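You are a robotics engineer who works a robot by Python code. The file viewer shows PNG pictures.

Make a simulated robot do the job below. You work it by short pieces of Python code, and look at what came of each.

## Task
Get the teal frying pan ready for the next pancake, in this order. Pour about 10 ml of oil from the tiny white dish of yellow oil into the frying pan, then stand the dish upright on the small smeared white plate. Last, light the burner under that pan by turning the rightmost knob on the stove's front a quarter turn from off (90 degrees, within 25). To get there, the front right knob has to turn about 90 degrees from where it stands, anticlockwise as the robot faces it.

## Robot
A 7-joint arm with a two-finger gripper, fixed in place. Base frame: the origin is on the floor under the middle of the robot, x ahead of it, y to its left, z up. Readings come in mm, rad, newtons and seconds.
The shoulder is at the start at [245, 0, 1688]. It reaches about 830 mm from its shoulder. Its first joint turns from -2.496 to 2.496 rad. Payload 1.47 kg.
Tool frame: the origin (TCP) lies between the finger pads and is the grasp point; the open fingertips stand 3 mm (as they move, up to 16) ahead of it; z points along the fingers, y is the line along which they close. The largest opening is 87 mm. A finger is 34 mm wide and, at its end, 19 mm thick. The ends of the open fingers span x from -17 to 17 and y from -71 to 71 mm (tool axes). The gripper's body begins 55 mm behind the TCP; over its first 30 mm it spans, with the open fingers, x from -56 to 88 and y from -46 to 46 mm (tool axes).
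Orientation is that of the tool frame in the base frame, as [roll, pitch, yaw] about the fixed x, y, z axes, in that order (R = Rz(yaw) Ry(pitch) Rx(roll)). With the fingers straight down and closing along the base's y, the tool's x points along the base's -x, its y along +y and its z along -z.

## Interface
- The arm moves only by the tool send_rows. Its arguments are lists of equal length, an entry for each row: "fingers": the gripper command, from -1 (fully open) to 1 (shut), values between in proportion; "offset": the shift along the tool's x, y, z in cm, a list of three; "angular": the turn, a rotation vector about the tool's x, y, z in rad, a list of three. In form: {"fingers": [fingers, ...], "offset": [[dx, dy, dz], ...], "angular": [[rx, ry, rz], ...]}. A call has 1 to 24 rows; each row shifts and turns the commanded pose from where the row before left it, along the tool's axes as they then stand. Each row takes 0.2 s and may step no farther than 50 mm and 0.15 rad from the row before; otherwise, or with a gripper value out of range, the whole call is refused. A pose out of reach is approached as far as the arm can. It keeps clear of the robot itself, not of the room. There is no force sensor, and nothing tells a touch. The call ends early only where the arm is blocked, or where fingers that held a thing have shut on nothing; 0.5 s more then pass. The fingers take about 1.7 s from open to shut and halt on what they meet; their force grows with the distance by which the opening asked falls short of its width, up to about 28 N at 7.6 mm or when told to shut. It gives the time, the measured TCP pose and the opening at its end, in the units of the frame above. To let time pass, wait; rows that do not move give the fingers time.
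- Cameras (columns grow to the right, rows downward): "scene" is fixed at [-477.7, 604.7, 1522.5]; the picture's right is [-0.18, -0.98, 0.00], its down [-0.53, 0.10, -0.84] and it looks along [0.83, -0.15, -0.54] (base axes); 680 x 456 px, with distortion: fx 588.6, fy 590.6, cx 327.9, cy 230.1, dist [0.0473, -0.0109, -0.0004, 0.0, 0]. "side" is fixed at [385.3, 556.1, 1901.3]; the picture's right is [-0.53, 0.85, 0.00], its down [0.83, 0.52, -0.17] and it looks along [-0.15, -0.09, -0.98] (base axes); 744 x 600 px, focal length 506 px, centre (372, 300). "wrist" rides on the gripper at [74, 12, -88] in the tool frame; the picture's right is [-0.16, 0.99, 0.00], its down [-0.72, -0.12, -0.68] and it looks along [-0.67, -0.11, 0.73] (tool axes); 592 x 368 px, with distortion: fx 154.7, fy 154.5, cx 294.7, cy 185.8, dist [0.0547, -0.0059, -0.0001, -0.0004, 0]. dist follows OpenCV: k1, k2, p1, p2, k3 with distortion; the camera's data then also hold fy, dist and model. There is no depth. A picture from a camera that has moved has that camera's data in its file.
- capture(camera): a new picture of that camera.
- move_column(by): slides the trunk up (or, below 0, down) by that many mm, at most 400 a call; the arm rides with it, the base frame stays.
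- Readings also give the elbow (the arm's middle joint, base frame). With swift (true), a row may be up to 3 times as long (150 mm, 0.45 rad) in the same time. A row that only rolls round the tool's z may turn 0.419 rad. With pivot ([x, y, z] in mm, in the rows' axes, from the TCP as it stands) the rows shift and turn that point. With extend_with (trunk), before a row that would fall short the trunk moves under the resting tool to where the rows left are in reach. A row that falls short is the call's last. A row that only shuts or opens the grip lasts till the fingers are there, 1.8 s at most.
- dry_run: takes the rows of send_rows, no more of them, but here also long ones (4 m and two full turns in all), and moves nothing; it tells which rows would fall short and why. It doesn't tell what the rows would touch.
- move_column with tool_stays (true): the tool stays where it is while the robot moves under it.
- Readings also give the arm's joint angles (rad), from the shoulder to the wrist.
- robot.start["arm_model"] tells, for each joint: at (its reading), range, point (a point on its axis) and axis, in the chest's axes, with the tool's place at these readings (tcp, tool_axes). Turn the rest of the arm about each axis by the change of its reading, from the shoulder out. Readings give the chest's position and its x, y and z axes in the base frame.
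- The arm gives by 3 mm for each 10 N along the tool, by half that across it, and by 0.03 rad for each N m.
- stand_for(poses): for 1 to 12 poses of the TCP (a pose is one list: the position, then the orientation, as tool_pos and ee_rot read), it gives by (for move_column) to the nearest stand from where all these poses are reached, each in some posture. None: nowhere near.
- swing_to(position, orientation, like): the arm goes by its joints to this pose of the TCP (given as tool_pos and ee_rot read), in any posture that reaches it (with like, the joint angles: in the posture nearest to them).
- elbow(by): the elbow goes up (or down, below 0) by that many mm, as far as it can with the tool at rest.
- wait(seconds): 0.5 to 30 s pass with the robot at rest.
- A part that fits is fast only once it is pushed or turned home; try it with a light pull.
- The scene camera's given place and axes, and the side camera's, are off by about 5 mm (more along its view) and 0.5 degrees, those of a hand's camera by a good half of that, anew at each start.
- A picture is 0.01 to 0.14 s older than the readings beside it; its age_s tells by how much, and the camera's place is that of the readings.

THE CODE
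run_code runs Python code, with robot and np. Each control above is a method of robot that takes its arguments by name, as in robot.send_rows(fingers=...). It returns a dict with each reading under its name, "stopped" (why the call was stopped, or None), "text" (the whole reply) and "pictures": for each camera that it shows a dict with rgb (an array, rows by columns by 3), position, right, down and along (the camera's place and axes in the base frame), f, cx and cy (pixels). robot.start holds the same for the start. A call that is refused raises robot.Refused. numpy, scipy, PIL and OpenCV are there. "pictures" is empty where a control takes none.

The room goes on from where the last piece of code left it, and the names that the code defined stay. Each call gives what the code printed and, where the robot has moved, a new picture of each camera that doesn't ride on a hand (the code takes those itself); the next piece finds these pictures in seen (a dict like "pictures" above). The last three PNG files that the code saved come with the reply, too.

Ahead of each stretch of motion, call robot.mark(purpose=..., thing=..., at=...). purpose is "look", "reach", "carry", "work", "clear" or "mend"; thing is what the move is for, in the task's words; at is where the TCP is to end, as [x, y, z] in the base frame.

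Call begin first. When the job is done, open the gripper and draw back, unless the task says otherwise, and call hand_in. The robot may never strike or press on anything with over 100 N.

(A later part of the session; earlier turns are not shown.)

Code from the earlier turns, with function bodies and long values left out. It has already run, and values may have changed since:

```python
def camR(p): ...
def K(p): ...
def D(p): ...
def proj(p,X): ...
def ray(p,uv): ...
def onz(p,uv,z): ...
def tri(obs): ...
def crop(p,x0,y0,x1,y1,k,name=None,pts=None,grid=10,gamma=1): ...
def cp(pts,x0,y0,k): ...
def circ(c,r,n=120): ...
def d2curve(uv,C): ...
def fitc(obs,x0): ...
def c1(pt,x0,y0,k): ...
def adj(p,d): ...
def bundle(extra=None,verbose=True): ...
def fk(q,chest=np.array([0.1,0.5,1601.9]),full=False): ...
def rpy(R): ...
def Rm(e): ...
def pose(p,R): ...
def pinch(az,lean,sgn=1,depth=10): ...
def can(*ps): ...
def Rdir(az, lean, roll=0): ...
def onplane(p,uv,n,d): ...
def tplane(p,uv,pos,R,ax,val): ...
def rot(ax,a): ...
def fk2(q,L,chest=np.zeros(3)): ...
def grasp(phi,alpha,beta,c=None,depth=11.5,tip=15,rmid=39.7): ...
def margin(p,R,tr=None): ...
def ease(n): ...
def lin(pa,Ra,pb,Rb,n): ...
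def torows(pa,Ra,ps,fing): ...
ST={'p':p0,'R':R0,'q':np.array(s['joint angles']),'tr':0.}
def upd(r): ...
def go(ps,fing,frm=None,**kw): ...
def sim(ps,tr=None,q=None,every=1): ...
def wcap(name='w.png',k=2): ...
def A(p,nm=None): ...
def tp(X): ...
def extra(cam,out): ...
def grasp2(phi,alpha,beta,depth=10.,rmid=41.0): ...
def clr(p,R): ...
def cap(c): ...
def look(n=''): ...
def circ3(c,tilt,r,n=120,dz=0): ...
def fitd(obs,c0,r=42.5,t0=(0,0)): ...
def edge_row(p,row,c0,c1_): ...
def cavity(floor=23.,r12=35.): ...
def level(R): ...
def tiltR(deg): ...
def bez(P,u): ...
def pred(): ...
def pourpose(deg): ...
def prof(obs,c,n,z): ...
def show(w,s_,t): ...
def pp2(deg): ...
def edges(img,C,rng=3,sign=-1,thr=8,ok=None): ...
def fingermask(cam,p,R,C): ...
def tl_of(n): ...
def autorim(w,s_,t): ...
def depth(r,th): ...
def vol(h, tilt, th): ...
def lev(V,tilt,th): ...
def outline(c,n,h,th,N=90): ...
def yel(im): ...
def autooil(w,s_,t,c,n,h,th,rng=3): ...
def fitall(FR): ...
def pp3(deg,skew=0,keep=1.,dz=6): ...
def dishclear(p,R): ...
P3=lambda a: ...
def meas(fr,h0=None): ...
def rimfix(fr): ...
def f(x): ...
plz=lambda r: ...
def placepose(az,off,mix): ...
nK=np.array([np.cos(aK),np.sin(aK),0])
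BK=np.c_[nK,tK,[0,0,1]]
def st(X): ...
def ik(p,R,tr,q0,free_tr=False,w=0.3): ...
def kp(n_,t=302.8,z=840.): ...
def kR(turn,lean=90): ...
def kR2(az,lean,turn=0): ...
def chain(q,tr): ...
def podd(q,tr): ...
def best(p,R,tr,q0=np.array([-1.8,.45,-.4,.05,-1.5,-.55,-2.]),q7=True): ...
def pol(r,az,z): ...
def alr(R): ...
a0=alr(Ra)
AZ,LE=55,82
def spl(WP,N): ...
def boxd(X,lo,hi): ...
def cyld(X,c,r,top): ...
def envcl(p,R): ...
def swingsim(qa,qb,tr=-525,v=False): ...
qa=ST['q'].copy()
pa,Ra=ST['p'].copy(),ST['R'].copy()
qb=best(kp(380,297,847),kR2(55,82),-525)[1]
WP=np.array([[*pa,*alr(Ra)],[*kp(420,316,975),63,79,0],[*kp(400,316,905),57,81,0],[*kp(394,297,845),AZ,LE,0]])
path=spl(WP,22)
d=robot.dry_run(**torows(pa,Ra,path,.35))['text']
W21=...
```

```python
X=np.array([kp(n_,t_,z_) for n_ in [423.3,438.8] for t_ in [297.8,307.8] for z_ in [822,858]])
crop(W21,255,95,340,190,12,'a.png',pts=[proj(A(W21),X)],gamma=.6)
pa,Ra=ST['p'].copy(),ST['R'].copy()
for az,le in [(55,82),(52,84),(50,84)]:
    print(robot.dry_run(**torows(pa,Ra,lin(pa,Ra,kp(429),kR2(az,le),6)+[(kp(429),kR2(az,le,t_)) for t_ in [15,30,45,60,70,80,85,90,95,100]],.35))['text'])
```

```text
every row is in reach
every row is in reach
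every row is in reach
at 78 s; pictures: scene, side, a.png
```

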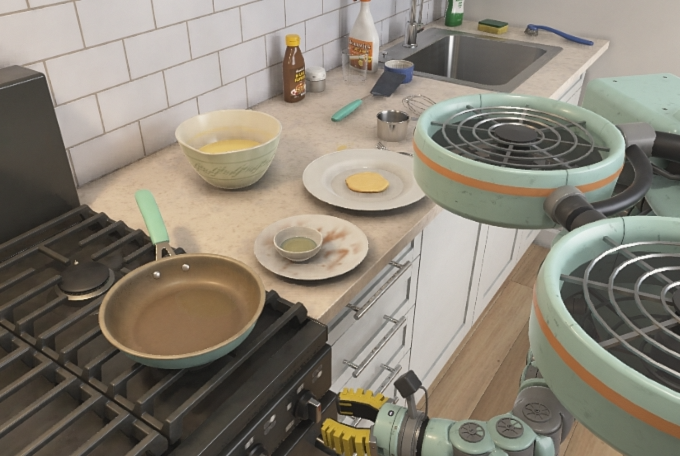

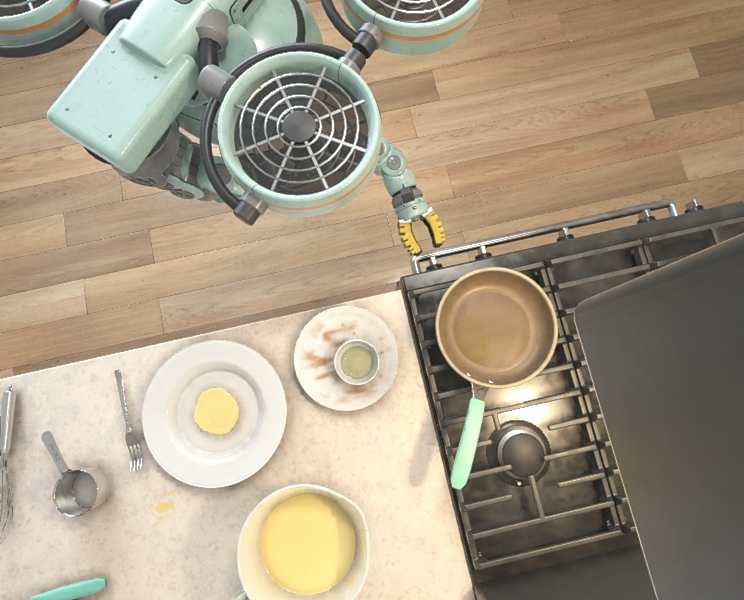

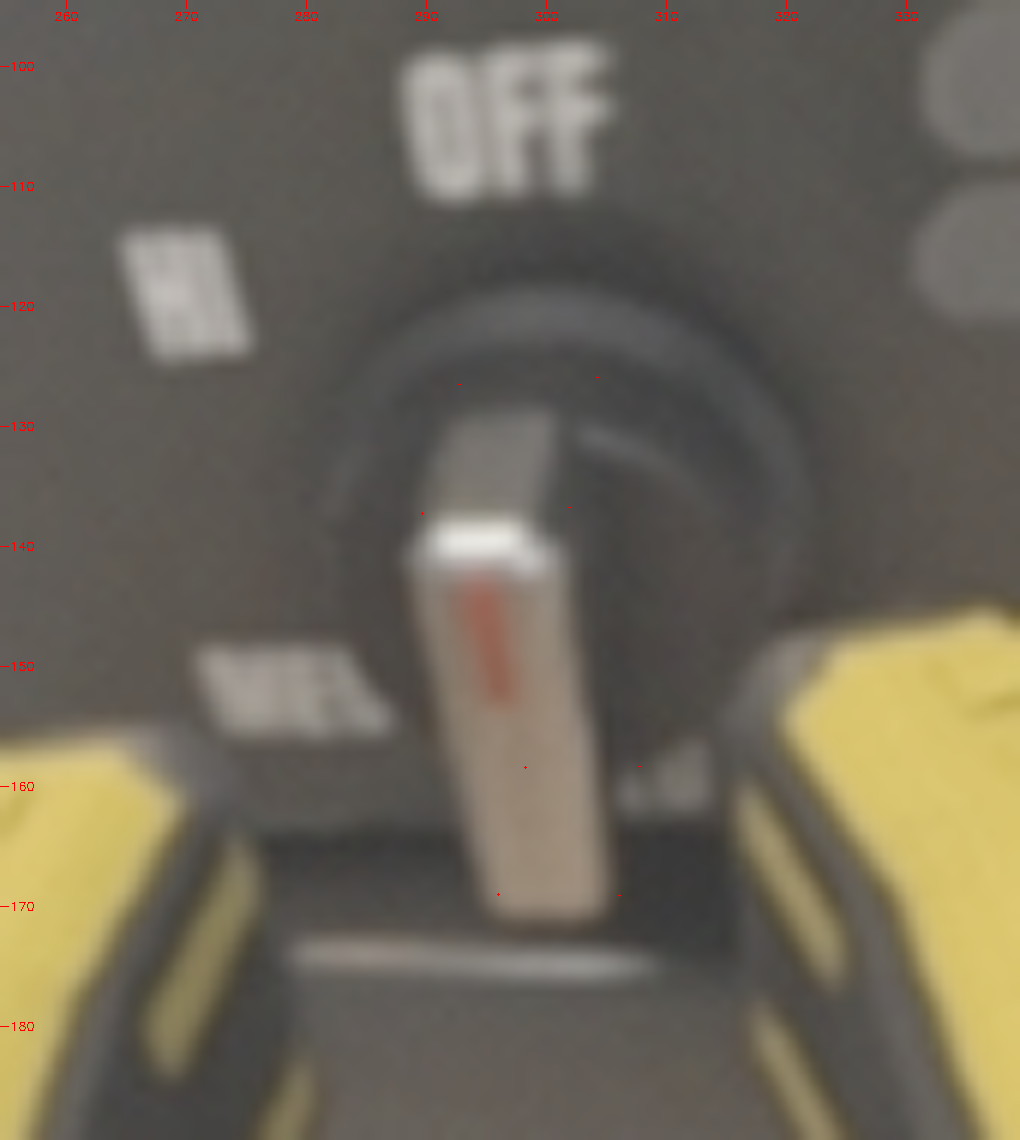

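```python
AZ,LE=52,83;pK=kp(430,302.3,840);pa=kp(394,297.6,844.3)
ps=lin(pa,Ra,pK,kR2(AZ,LE),8)
r=go(ps+[ps[-1]]*2,[.35]*6+[.45,.55,.7,1],frm=(pa,Ra));print(st(ST['p']),alr(ST['R']),podd(ST['q'],ST['tr']).min())
F22=look();crop(F22[0],215,100,385,240,7,'a.png',gamma=.6);crop(F22[1],270,360,400,456,9,'b.png',gamma=.7);crop(F22[2],385,205,485,290,11,'c.png')
```

```text
None t 81.3 [86.1, 512.7, 838.6] [-3.111, -1.448, 0.864] w 2.0 [-1.967, 0.333, -0.237, 0.108, -1.707, -0.497, -1.494] elbow [49.2, 216.6, 884.0] tr -526.5
err [-3.5 -5.2 -1.4] [ 0.11  0.19 -0.76]
[423.8 301.1 838.6] [np.float64(51.26967399341217), np.float64(82.96759751199001), np.float64(-0.21629474180305536)] 245.38683148034062
at 81 s; pictures: scene, side, a.png, b.png, c.png
```

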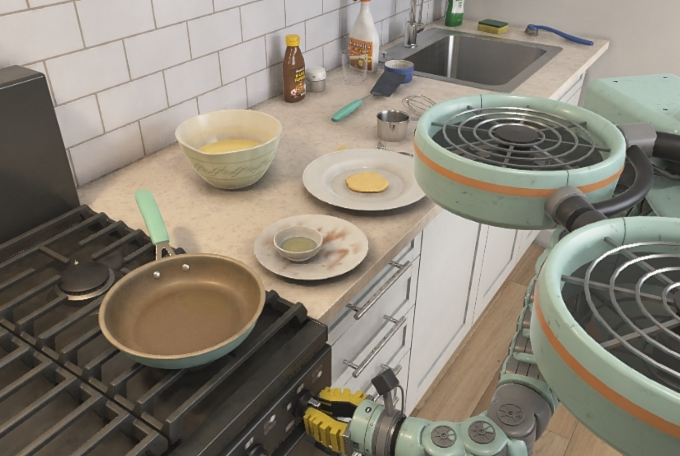

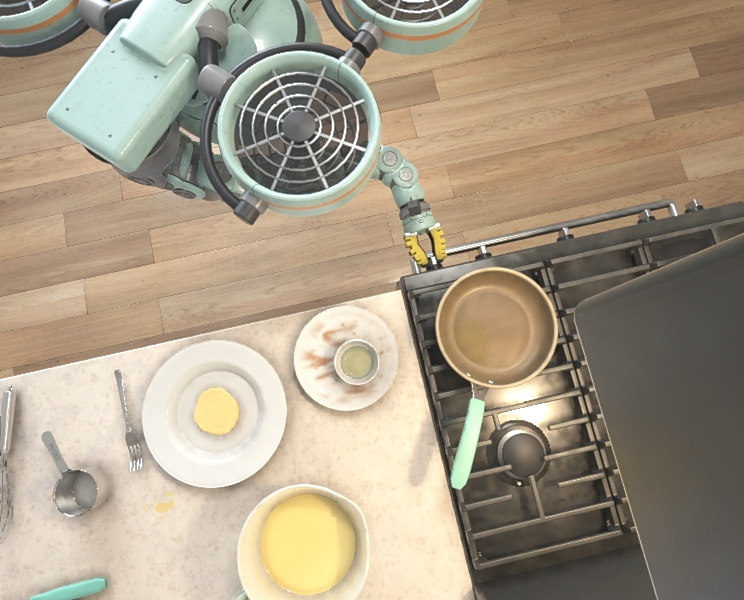

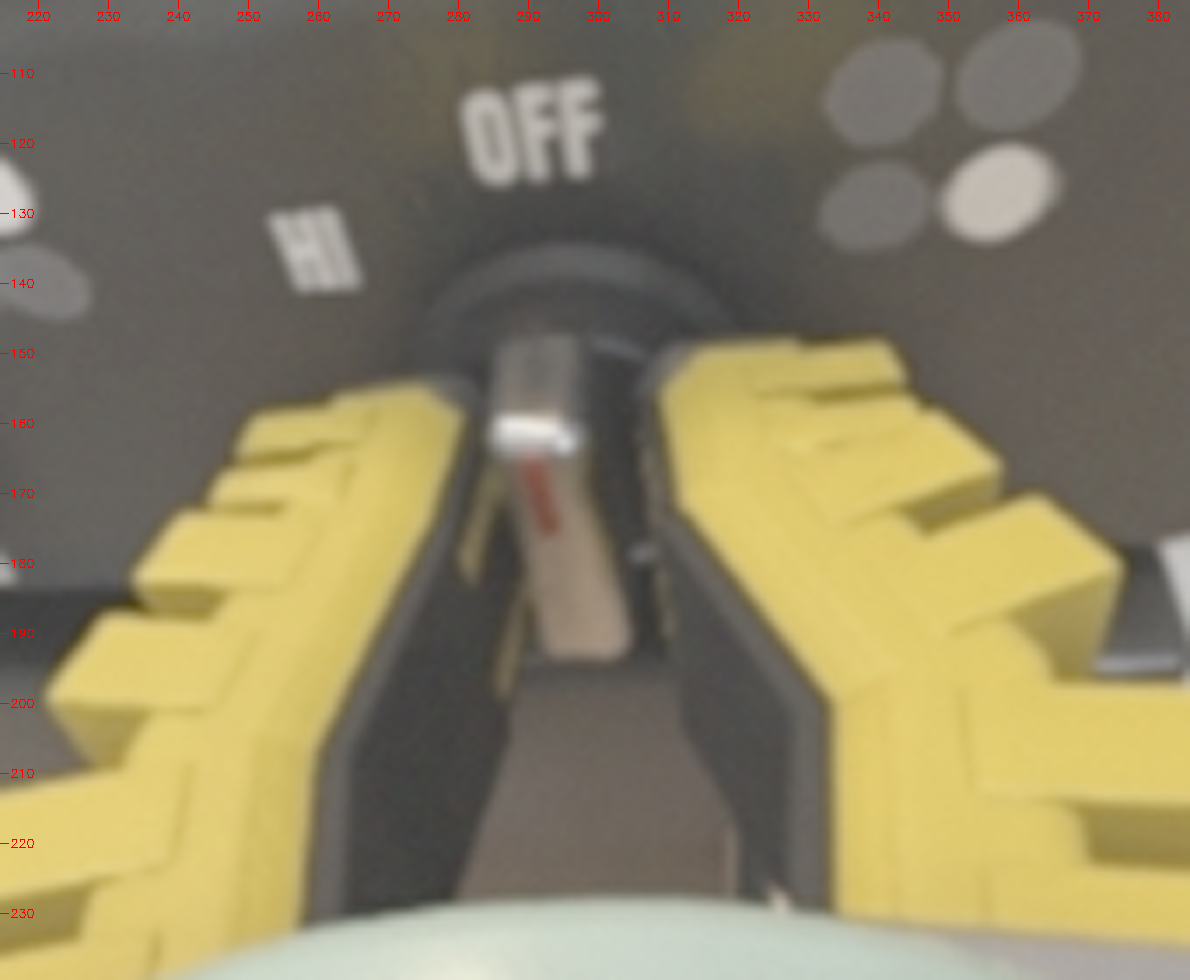

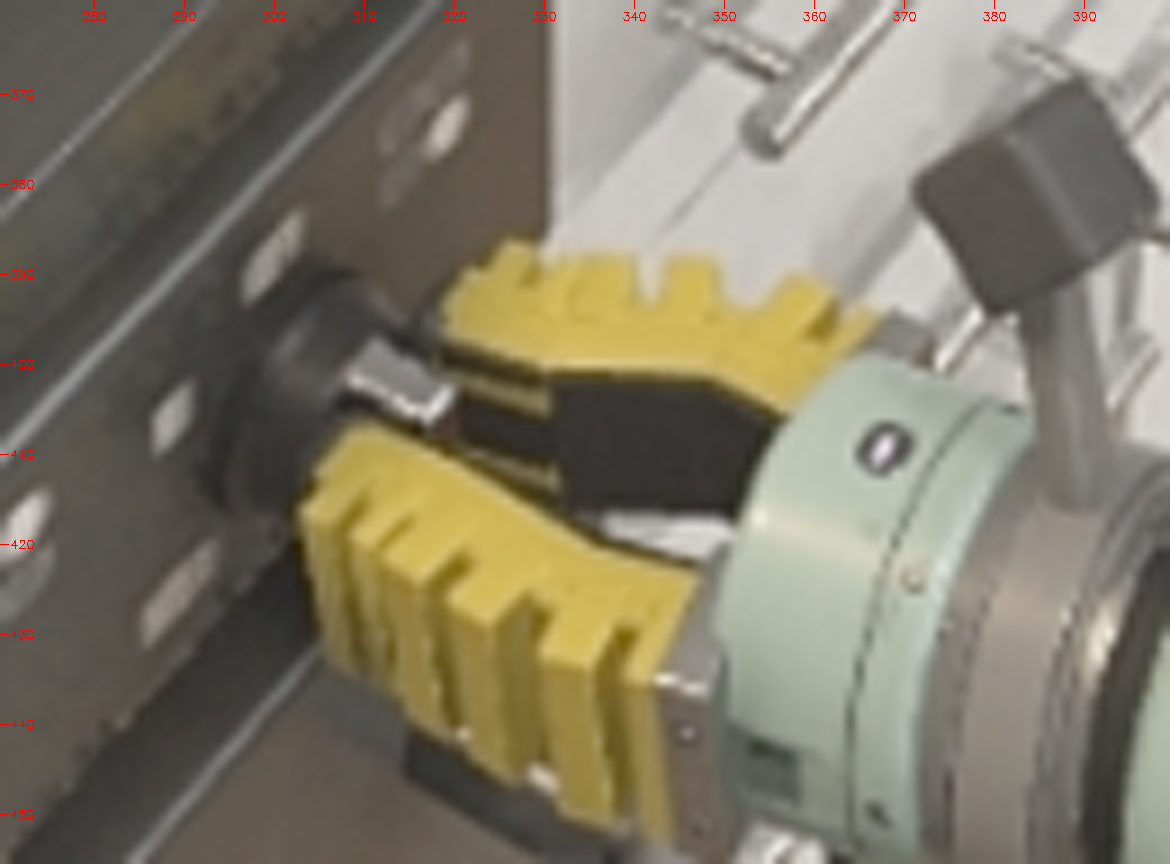

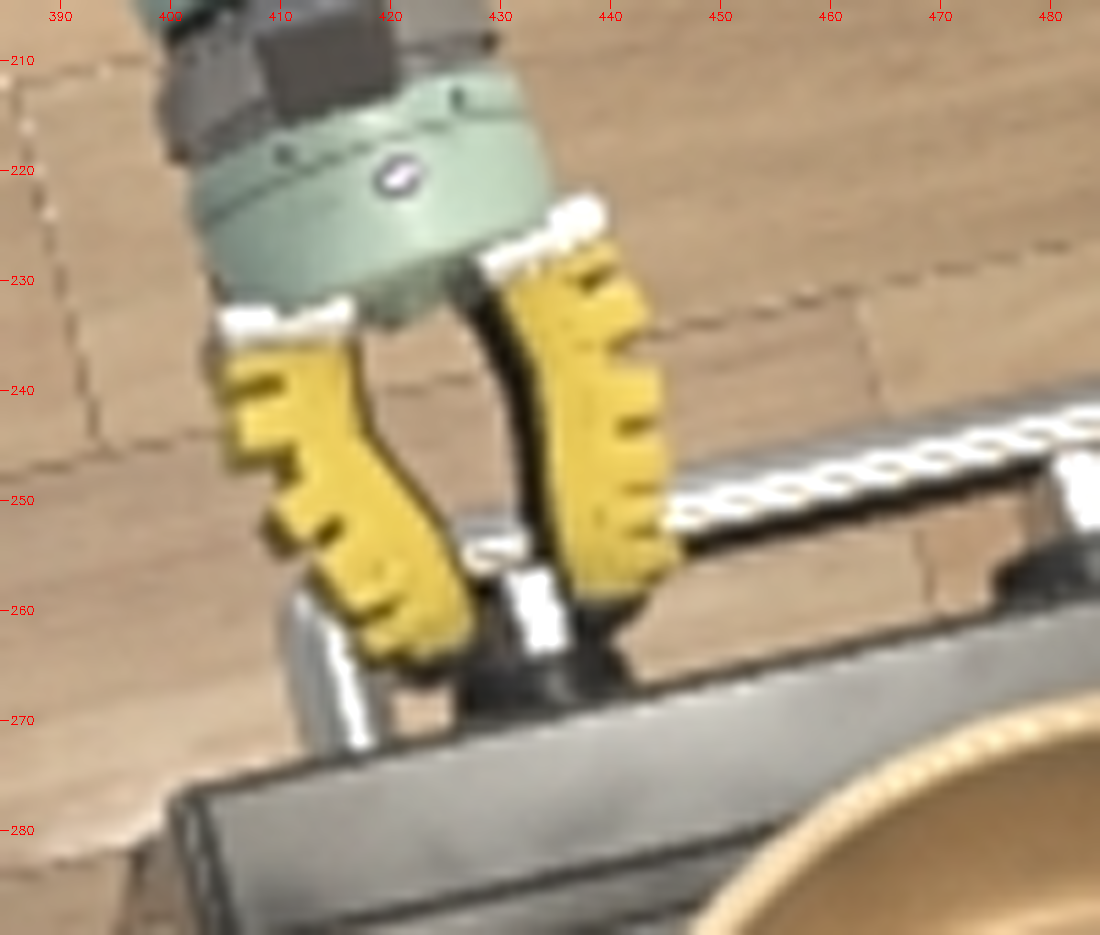

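```python
pc0,Rc0=pK,kR2(52,83);AZ,LE=49.5,84;pK=kp(424,302.5,840)
ps=lin(pc0,Rc0,pK,kR2(AZ,LE),4)
robot.mark(purpose='mend',thing='grip on the rightmost knob',at=[float(v) for v in pK])
r=go(ps,1,frm=(pc0,Rc0));print(st(ST['p']),alr(ST['R']),podd(ST['q'],ST['tr']).min())
def kshow():
    F=look();crop(F[0],215,100,385,240,6,'a.png',gamma=.6);crop(F[1],270,360,400,456,8,'b.png',gamma=.7);crop(F[2],385,205,485,290,10,'c.png');return F
F23=kshow()
```

```text
None t 82.4 [86.1, 514.2, 837.6] [-3.117, -1.462, 0.834] w 1.3 [-1.995, 0.365, -0.222, 0.065, -1.667, -0.517, -1.393] elbow [43.6, 224.7, 893.3] tr -526.4
err [ 0.8  0.4 -2.4] [-0.08  0.27 -0.31]
[424.9 302.2 837.6] [np.float64(49.20211253075039), np.float64(83.76832204952434), np.float64(-0.1538918828641791)] 242.6069884631991
at 82 s; pictures: scene, side, a.png, b.png, c.png
```

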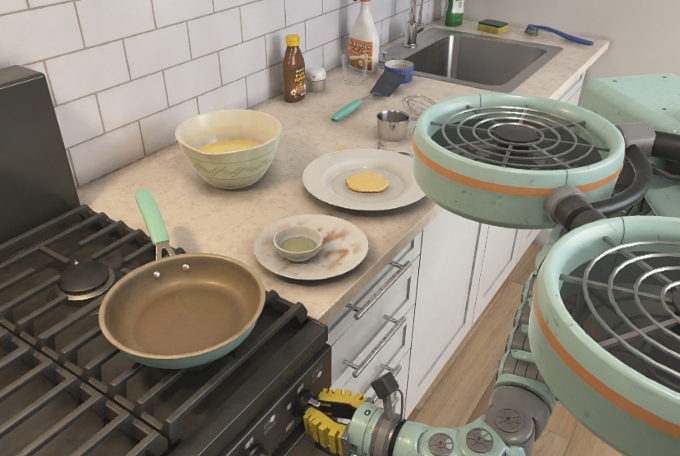

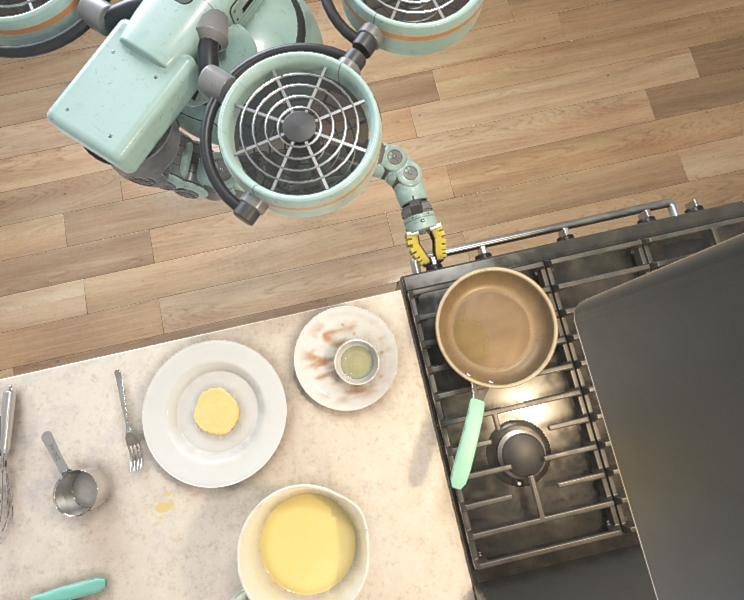

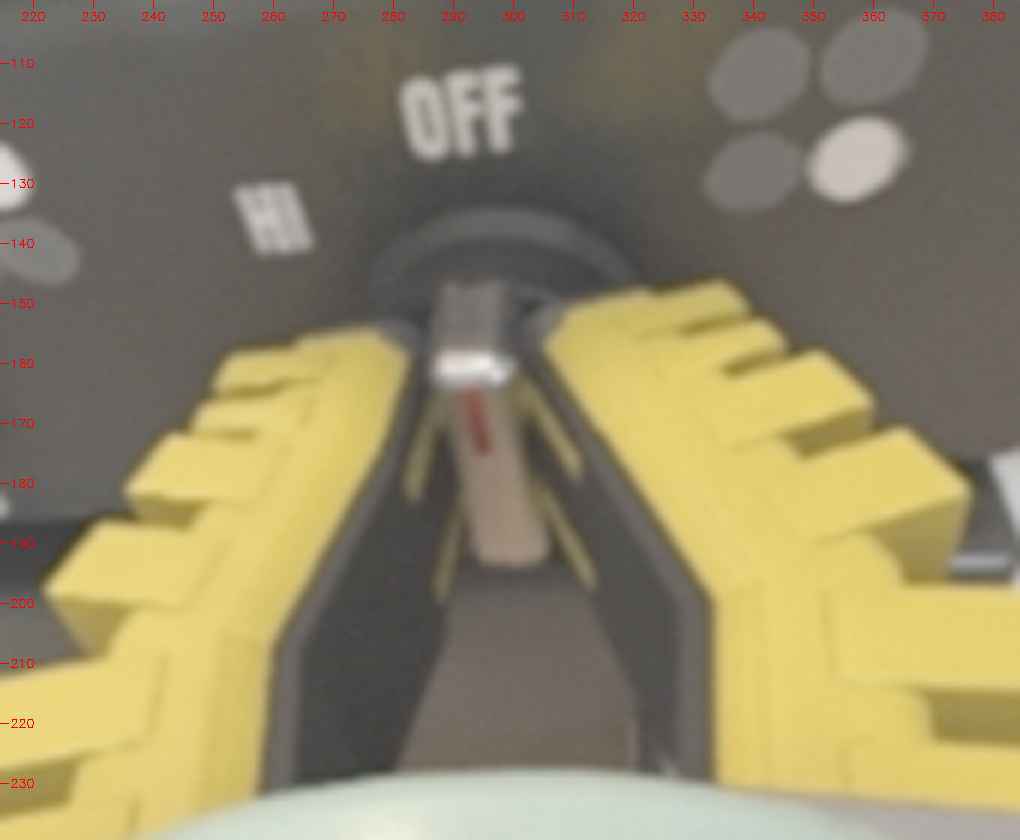

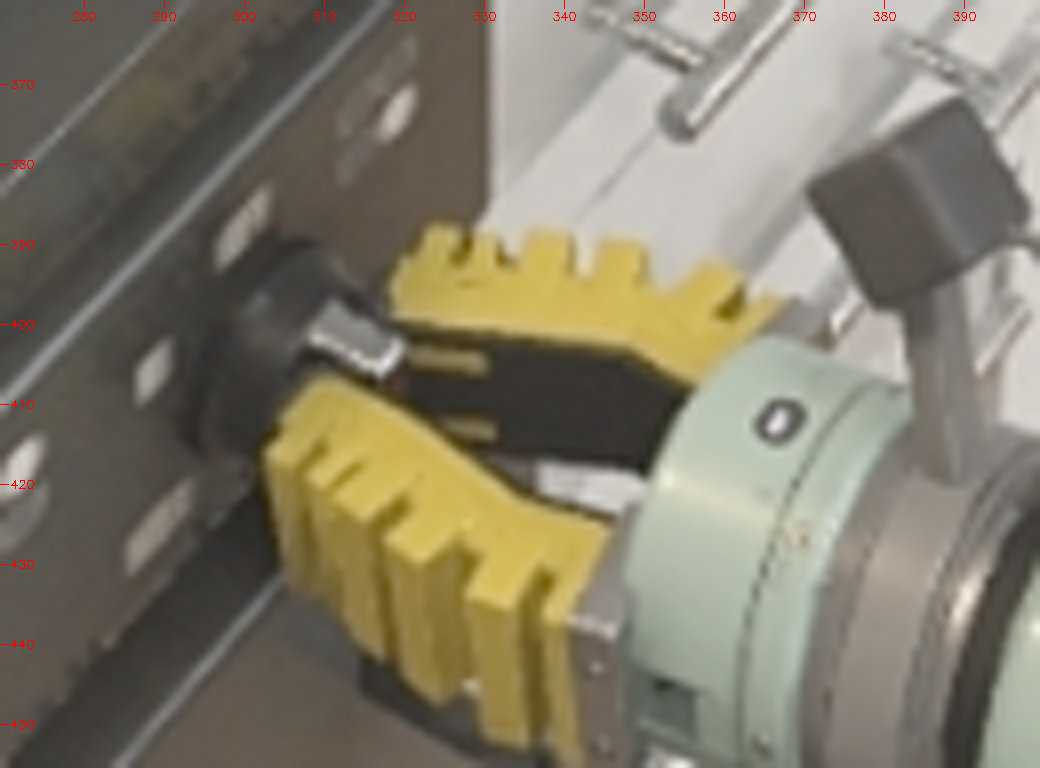

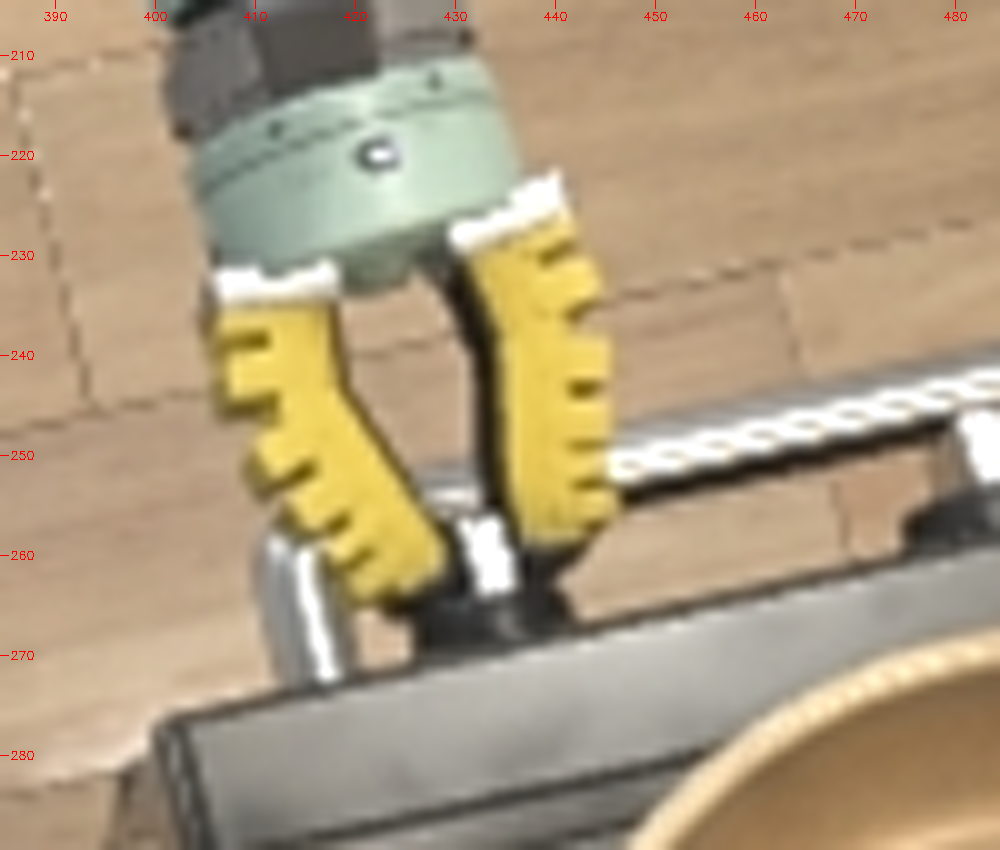

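```python
pK2=pK+[0,0,1.5]
robot.mark(purpose='work',thing='turn the rightmost knob a quarter turn anticlockwise',at=[float(v) for v in pK2])
print(robot.dry_run(**torows(pK,kR2(AZ,LE),[(pK2,kR2(AZ,LE,t_)) for t_ in [15,30,45,60,75,85,92,98]],1))['text'])
r=go([(pK+(pK2-pK)*u,kR2(AZ,LE,30*u)) for u in ease(6)],1,frm=(pK,kR2(AZ,LE)));print(st(ST['p']),alr(ST['R']),podd(ST['q'],ST['tr']).min())
F24=kshow()
```

```text
every row is in reach
None t 84.0 [85.4, 515.0, 837.5] [1.805, -1.038, 2.23] w 2.0 [-1.864, 0.401, -0.302, 0.003, -1.653, -0.534, -1.803] elbow [48.7, 234.6, 911.4] tr -527.0
err [ 0.1  1.2 -4. ] [-0.48  0.62 -0.14]
[424.9 303.2 837.5] [np.float64(49.38286778518245), np.float64(83.23035982072088), np.float64(29.837759606755576)] 247.2279498464531
at 84 s; pictures: scene, side, a.png, b.png, c.png
```

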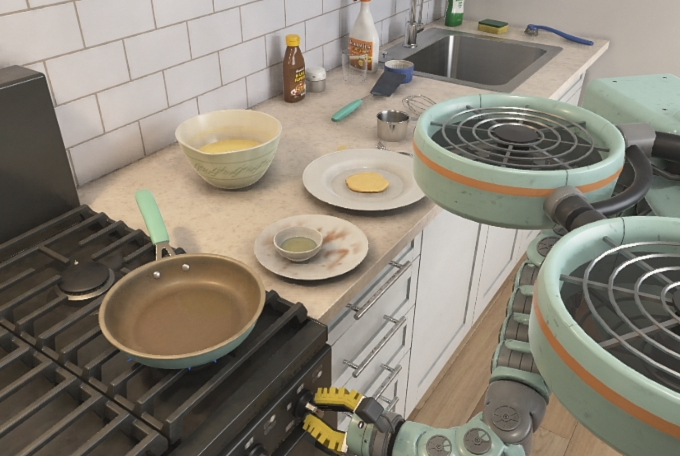

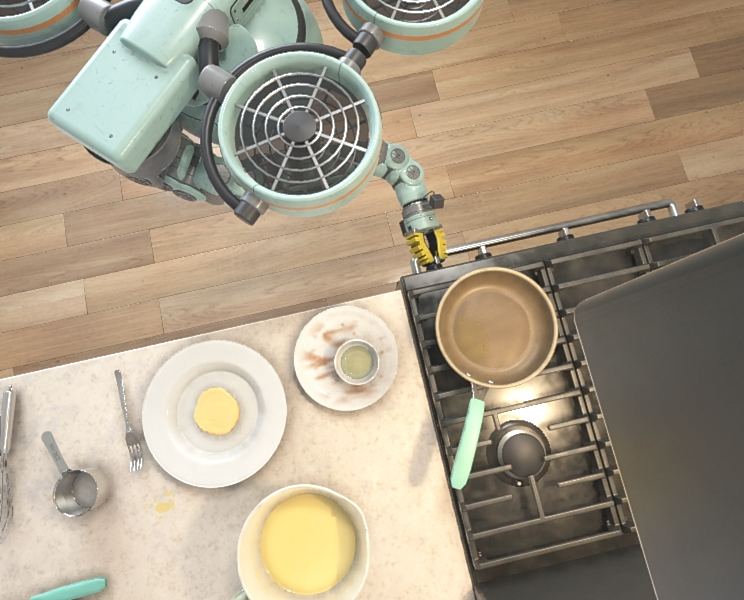

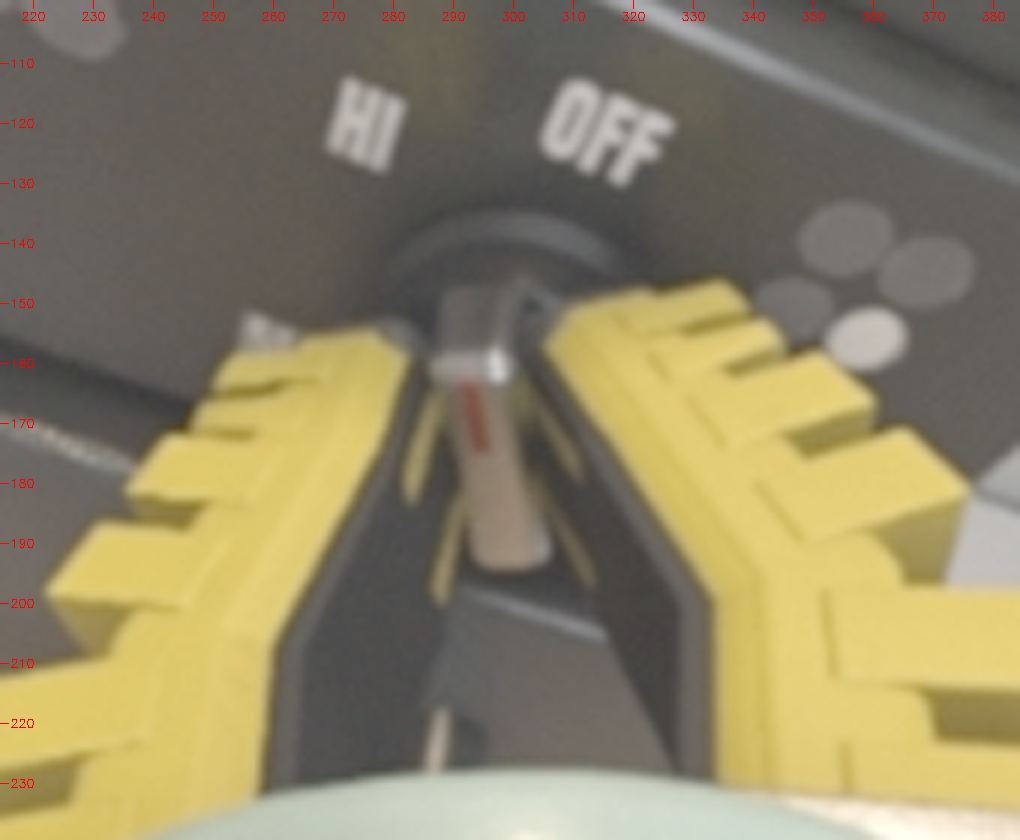

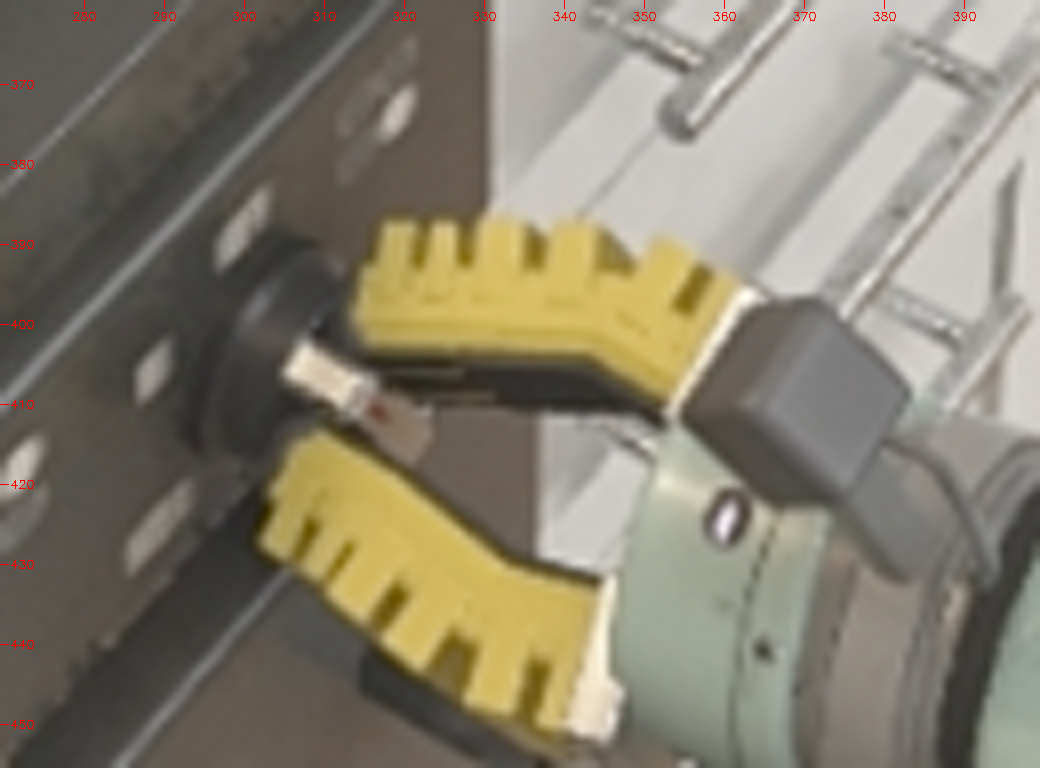

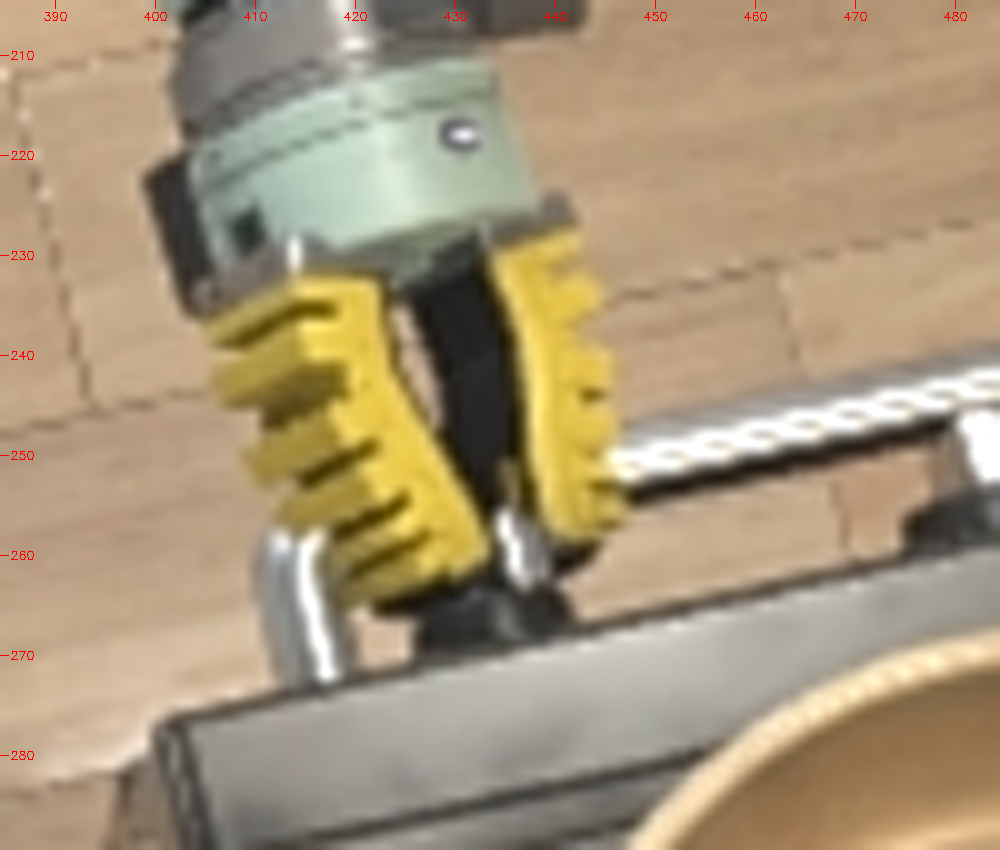

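```python
pK3=kp(424,302,840)
r=go([(pK2+(pK3-pK2)*u,kR2(AZ,LE,30+61*u)) for u in ease(11)],1,frm=(pK2,kR2(AZ,LE,30)));print(st(ST['p']),alr(ST['R']),podd(ST['q'],ST['tr']).min())
F25=kshow()
pa,Ra=ST['p'].copy(),ST['R'].copy()
back=lin(pa,Ra,kp(365,293,848),kR2(60,81,85),8)
print(robot.dry_run(**torows(pa,Ra,back,0))['text'],best(*back[-1],ST['tr'],ST['q']))
```

```text
None t 86.4 [83.2, 515.4, 837.1] [1.68, 0.014, 2.435] w 0.6 [-1.983, 0.485, -0.241, -0.113, -1.508, -0.522, -2.599] elbow [34.8, 248.1, 946.8] tr -526.5
err [-2.4  1.9 -2.9] [-0.07  0.31 -0.09]
[423.7 305.1 837.1] [np.float64(49.427279443154845), np.float64(83.74370603389605), np.float64(90.80694710397032)] 229.87079316029036
every row is in reach (217, array([-1.61,  0.58, -0.63, -0.19, -1.18, -0.52, -2.35]))
at 86 s; pictures: scene, side, a.png, b.png, c.png
```

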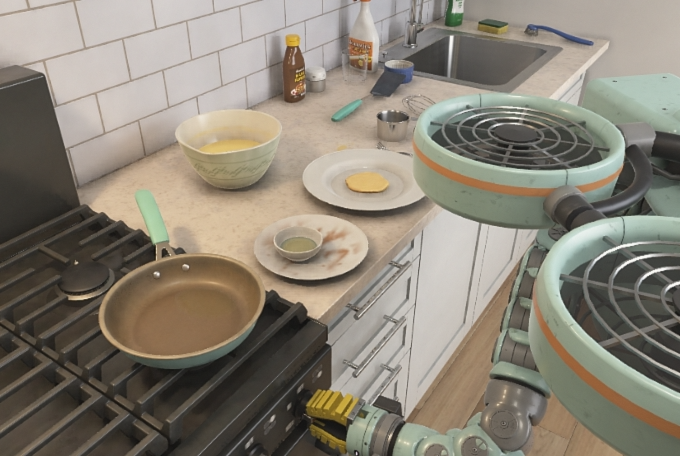

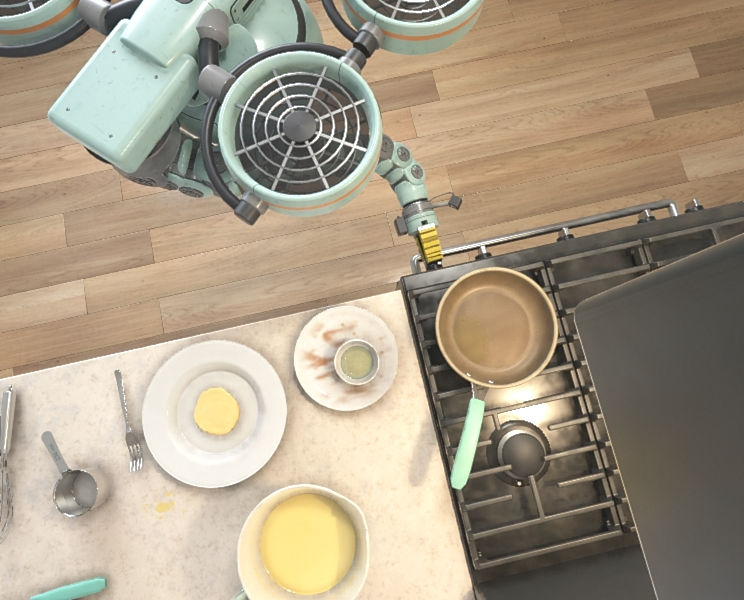

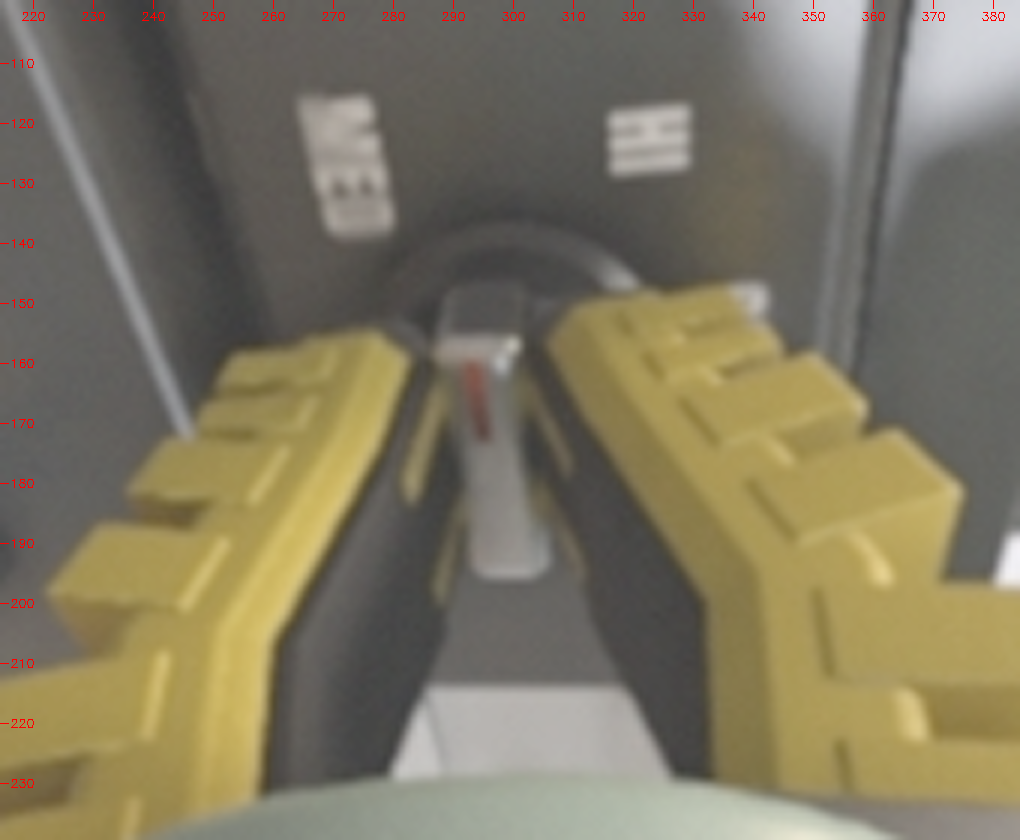

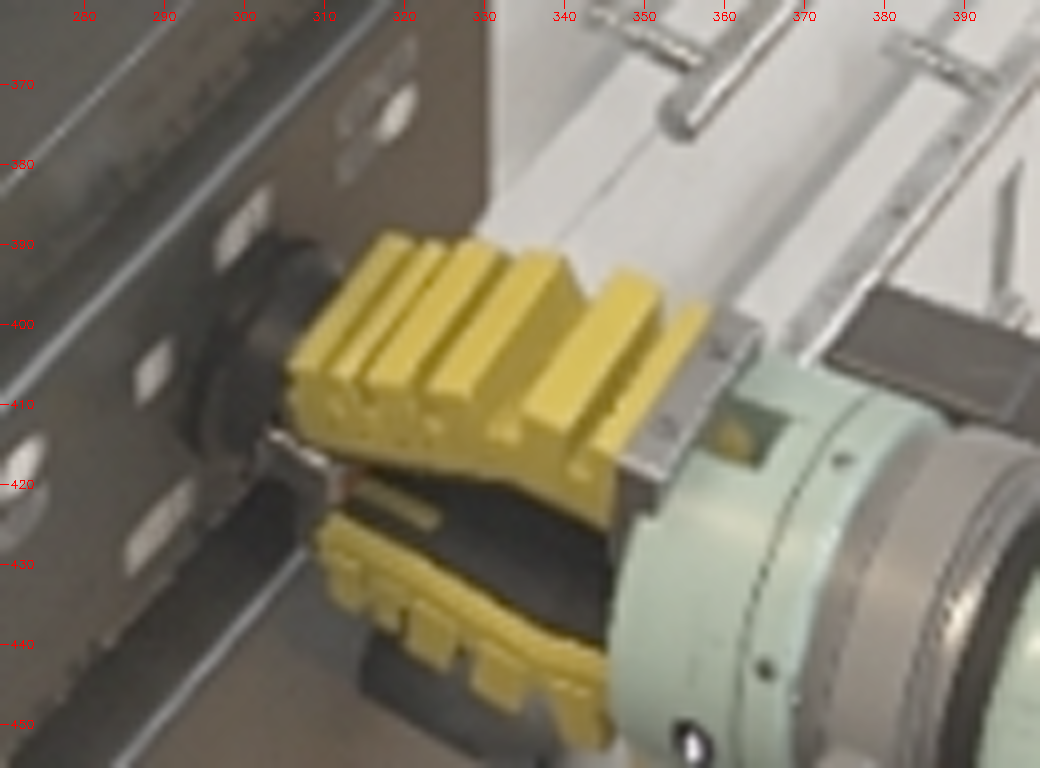

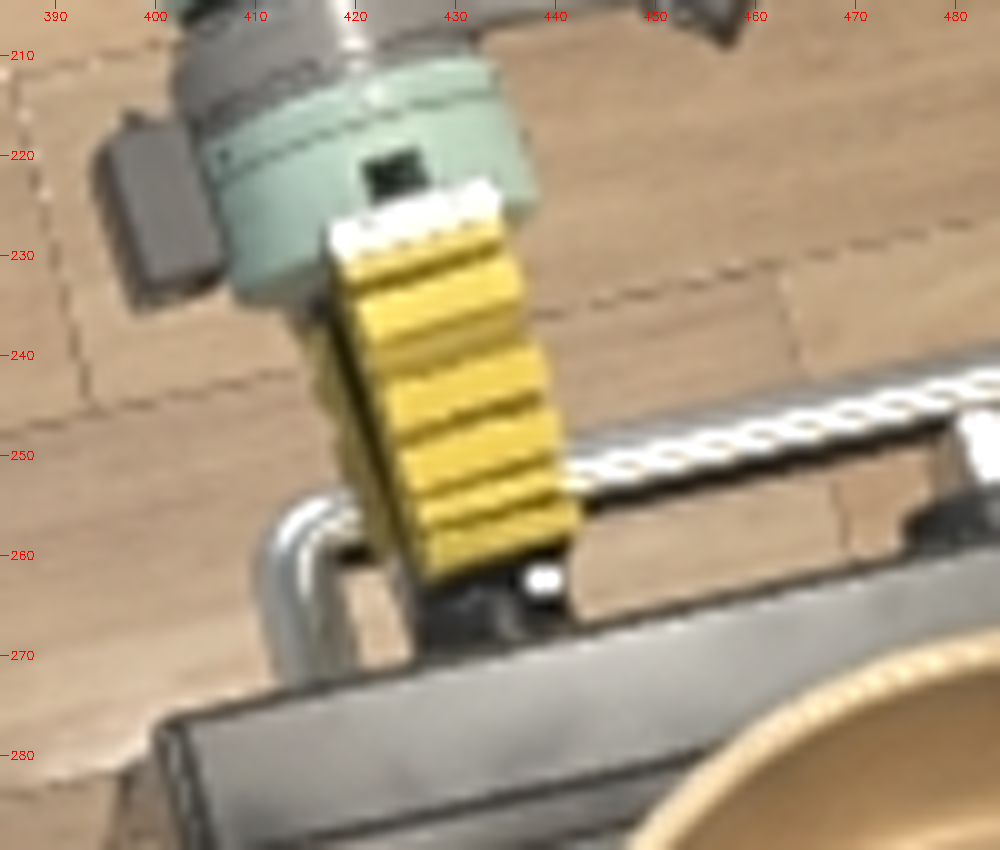

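```python
w0=st(pa-229*Ra[:,2]);print(w0)
def byw(n_,t_,z_,az,le,tn):
    R=kR2(az,le,tn);return [*(kp(n_,t_,z_)+229*R[:,2]),az,le,tn]
p1=kp(424,303,838.5)
WP=np.array([[*p1,AZ,LE,91],[*kp(404,308,839),52,85,90],byw(180,288,852,68,88,75),byw(195,290,850,85,91,55),byw(205,290,850,103,93,35)])
back=spl(WP,18)
GPo=np.array([[x,y,z] for x in [-17,17] for y,z in [(0,12),(45,10),(-45,10),(55,-25),(-55,-25)]]+[[90,12,-88],[-56,0,-71]],float)
for p,R in back[::2]:
    Y=(GPo@R.T+p)@BK;print(st(p),round(boxd(Y,[423,283,820],[460,900,860])),round(boxd(Y,[375,255,720],[460,900,752])))
q=ST['q']
for p,R in back[::2]:
    q,e=ik(p,R,ST['tr'],q);print(q.round(2),round(e,1),podd(q,ST['tr']).min().round())
rows=torows(p1,kR2(AZ,LE,91),back,0);print(np.linalg.norm(rows['angular'],axis=1).max(),robot.dry_run(**rows)['text'])
```

```text
[196.7 287.8 862.1]
[421.8 303.1 838.5] 0 34
[407.1 305.9 838.9] 2 34
[396.2 324.6 840. ] 12 34
[393.4 359.3 842.4] 13 35
[386.6 395.8 846.5] 18 40
[375.6 430.1 852.6] 27 53
[355.5 453.5 857.1] 36 65
[338.2 471.8 860.2] 46 79
[327.9 482.3 861.8] 53 83
[-1.95  0.49 -0.26 -0.12 -1.5  -0.53 -2.59] 0.0 231.0
[-1.94  0.49 -0.3  -0.13 -1.5  -0.53 -2.55] 0.0 229.0
[-1.97  0.48 -0.28 -0.11 -1.58 -0.52 -2.53] 0.0 227.0
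[-2.05  0.46 -0.21 -0.08 -1.71 -0.47 -2.45] 0.0 226.0
[-2.29  0.43 -0.04 -0.04 -1.79 -0.38 -2.31] 0.2 208.0
[-2.27  0.43 -0.03 -0.04 -1.93 -0.33 -2.03] 4.0 210.0
[-2.27  0.43 -0.03 -0.05 -2.07 -0.28 -1.75] 3.6 211.0
[-2.27  0.44 -0.02 -0.05 -2.21 -0.25 -1.51] 5.3 211.0
[-2.26  0.44 -0.02 -0.05 -2.3  -0.23 -1.37] 7.3 211.0
0.1342824367663702 would fall short: row 7, 8, 9, 10, 11 (row 7: the arm would meet the robot's body; short by 6.0 mm and 0.035 rad; the last pose is in reach with the trunk moved by -50.0 mm; with extend_with the robot looks for a place from which the rows are in reach)
at 86 s; pictures: scene, side
```

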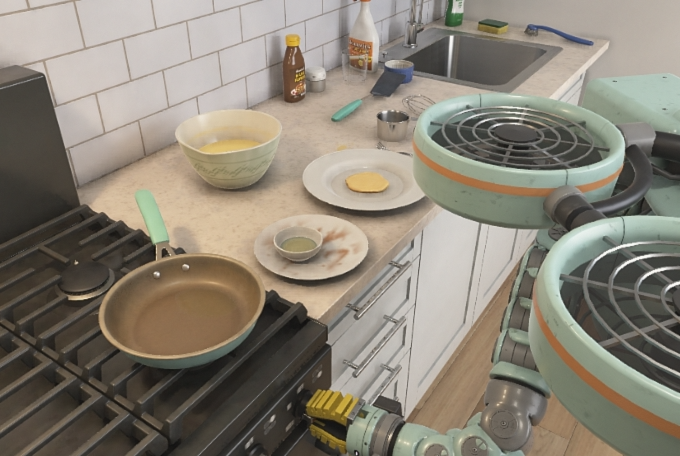

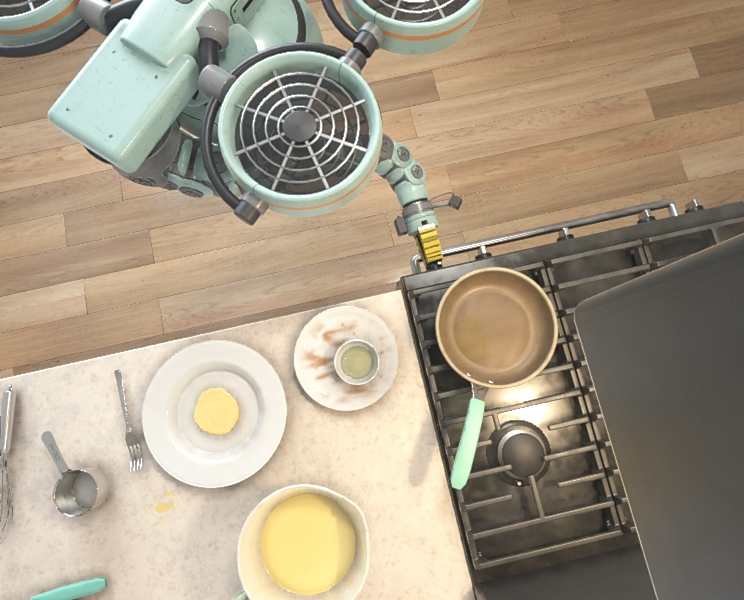

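```python
RV={'a':[[*kp(402,301,839),52,85,88],[*kp(382,325,838),64,87,55],[*kp(350,365,838),82,89,10]],
'b':[[*kp(402,301,839),53,85,88],[*kp(384,335,836),68,87,55],[*kp(345,400,836),92,89,10]],
'c':[[*kp(402,299,839),53,85,88],[*kp(385,305,836),60,87,50],[*kp(360,320,830),70,89,5]]}
for k,v in RV.items():
    back=spl(np.array([[*p1,AZ,LE,91]]+v),20);q=ST['q'];o=[]
    for p,R in back:
        q,e=ik(p,R,ST['tr'],q);o.append(int(podd(q,ST['tr']).min()))
    rows=torows(p1,kR2(AZ,LE,91),back,0)
    print(k,o,[round(boxd((GPo@R.T+p)@BK,[423,283,820],[460,900,860])) for p,R in back],np.linalg.norm(rows['angular'],axis=1).max().round(3),robot.dry_run(**rows)['text'][:140])
    print('   margin',robot.dry_run(**torows(p1,kR2(AZ,LE,91),[(p-15*nK*min(1,i/5),R) for i,(p,R) in enumerate(back)],0))['text'][:140])
```

```text
a [231, 232, 232, 233, 233, 234, 235, 238, 242, 246, 249, 252, 255, 257, 259, 261, 263, 264, 265, 265] [0, 0, 0, 0, 3, 7, 11, 15, 18, 18, 19, 22, 24, 27, 29, 32, 34, 35, 36, 37] 0.182 every row is in reach
   margin every row is in reach
b [231, 232, 233, 234, 235, 236, 239, 244, 249, 253, 257, 260, 263, 265, 266, 266, 266, 266, 266, 266] [0, 0, 0, 1, 6, 10, 14, 16, 13, 15, 17, 19, 22, 25, 28, 30, 33, 35, 36, 37] 0.187 every row is in reach
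   margin every row is in reach
c [231, 232, 233, 234, 235, 236, 236, 236, 239, 243, 246, 249, 251, 253, 254, 255, 255, 255, 255, 255] [0, 0, 0, 0, 0, 1, 5, 9, 14, 19, 23, 25, 26, 28, 29, 31, 32, 33, 34, 35] 0.243 every row is in reach
   margin every row is in reach
at 86 s; pictures: scene, side
```

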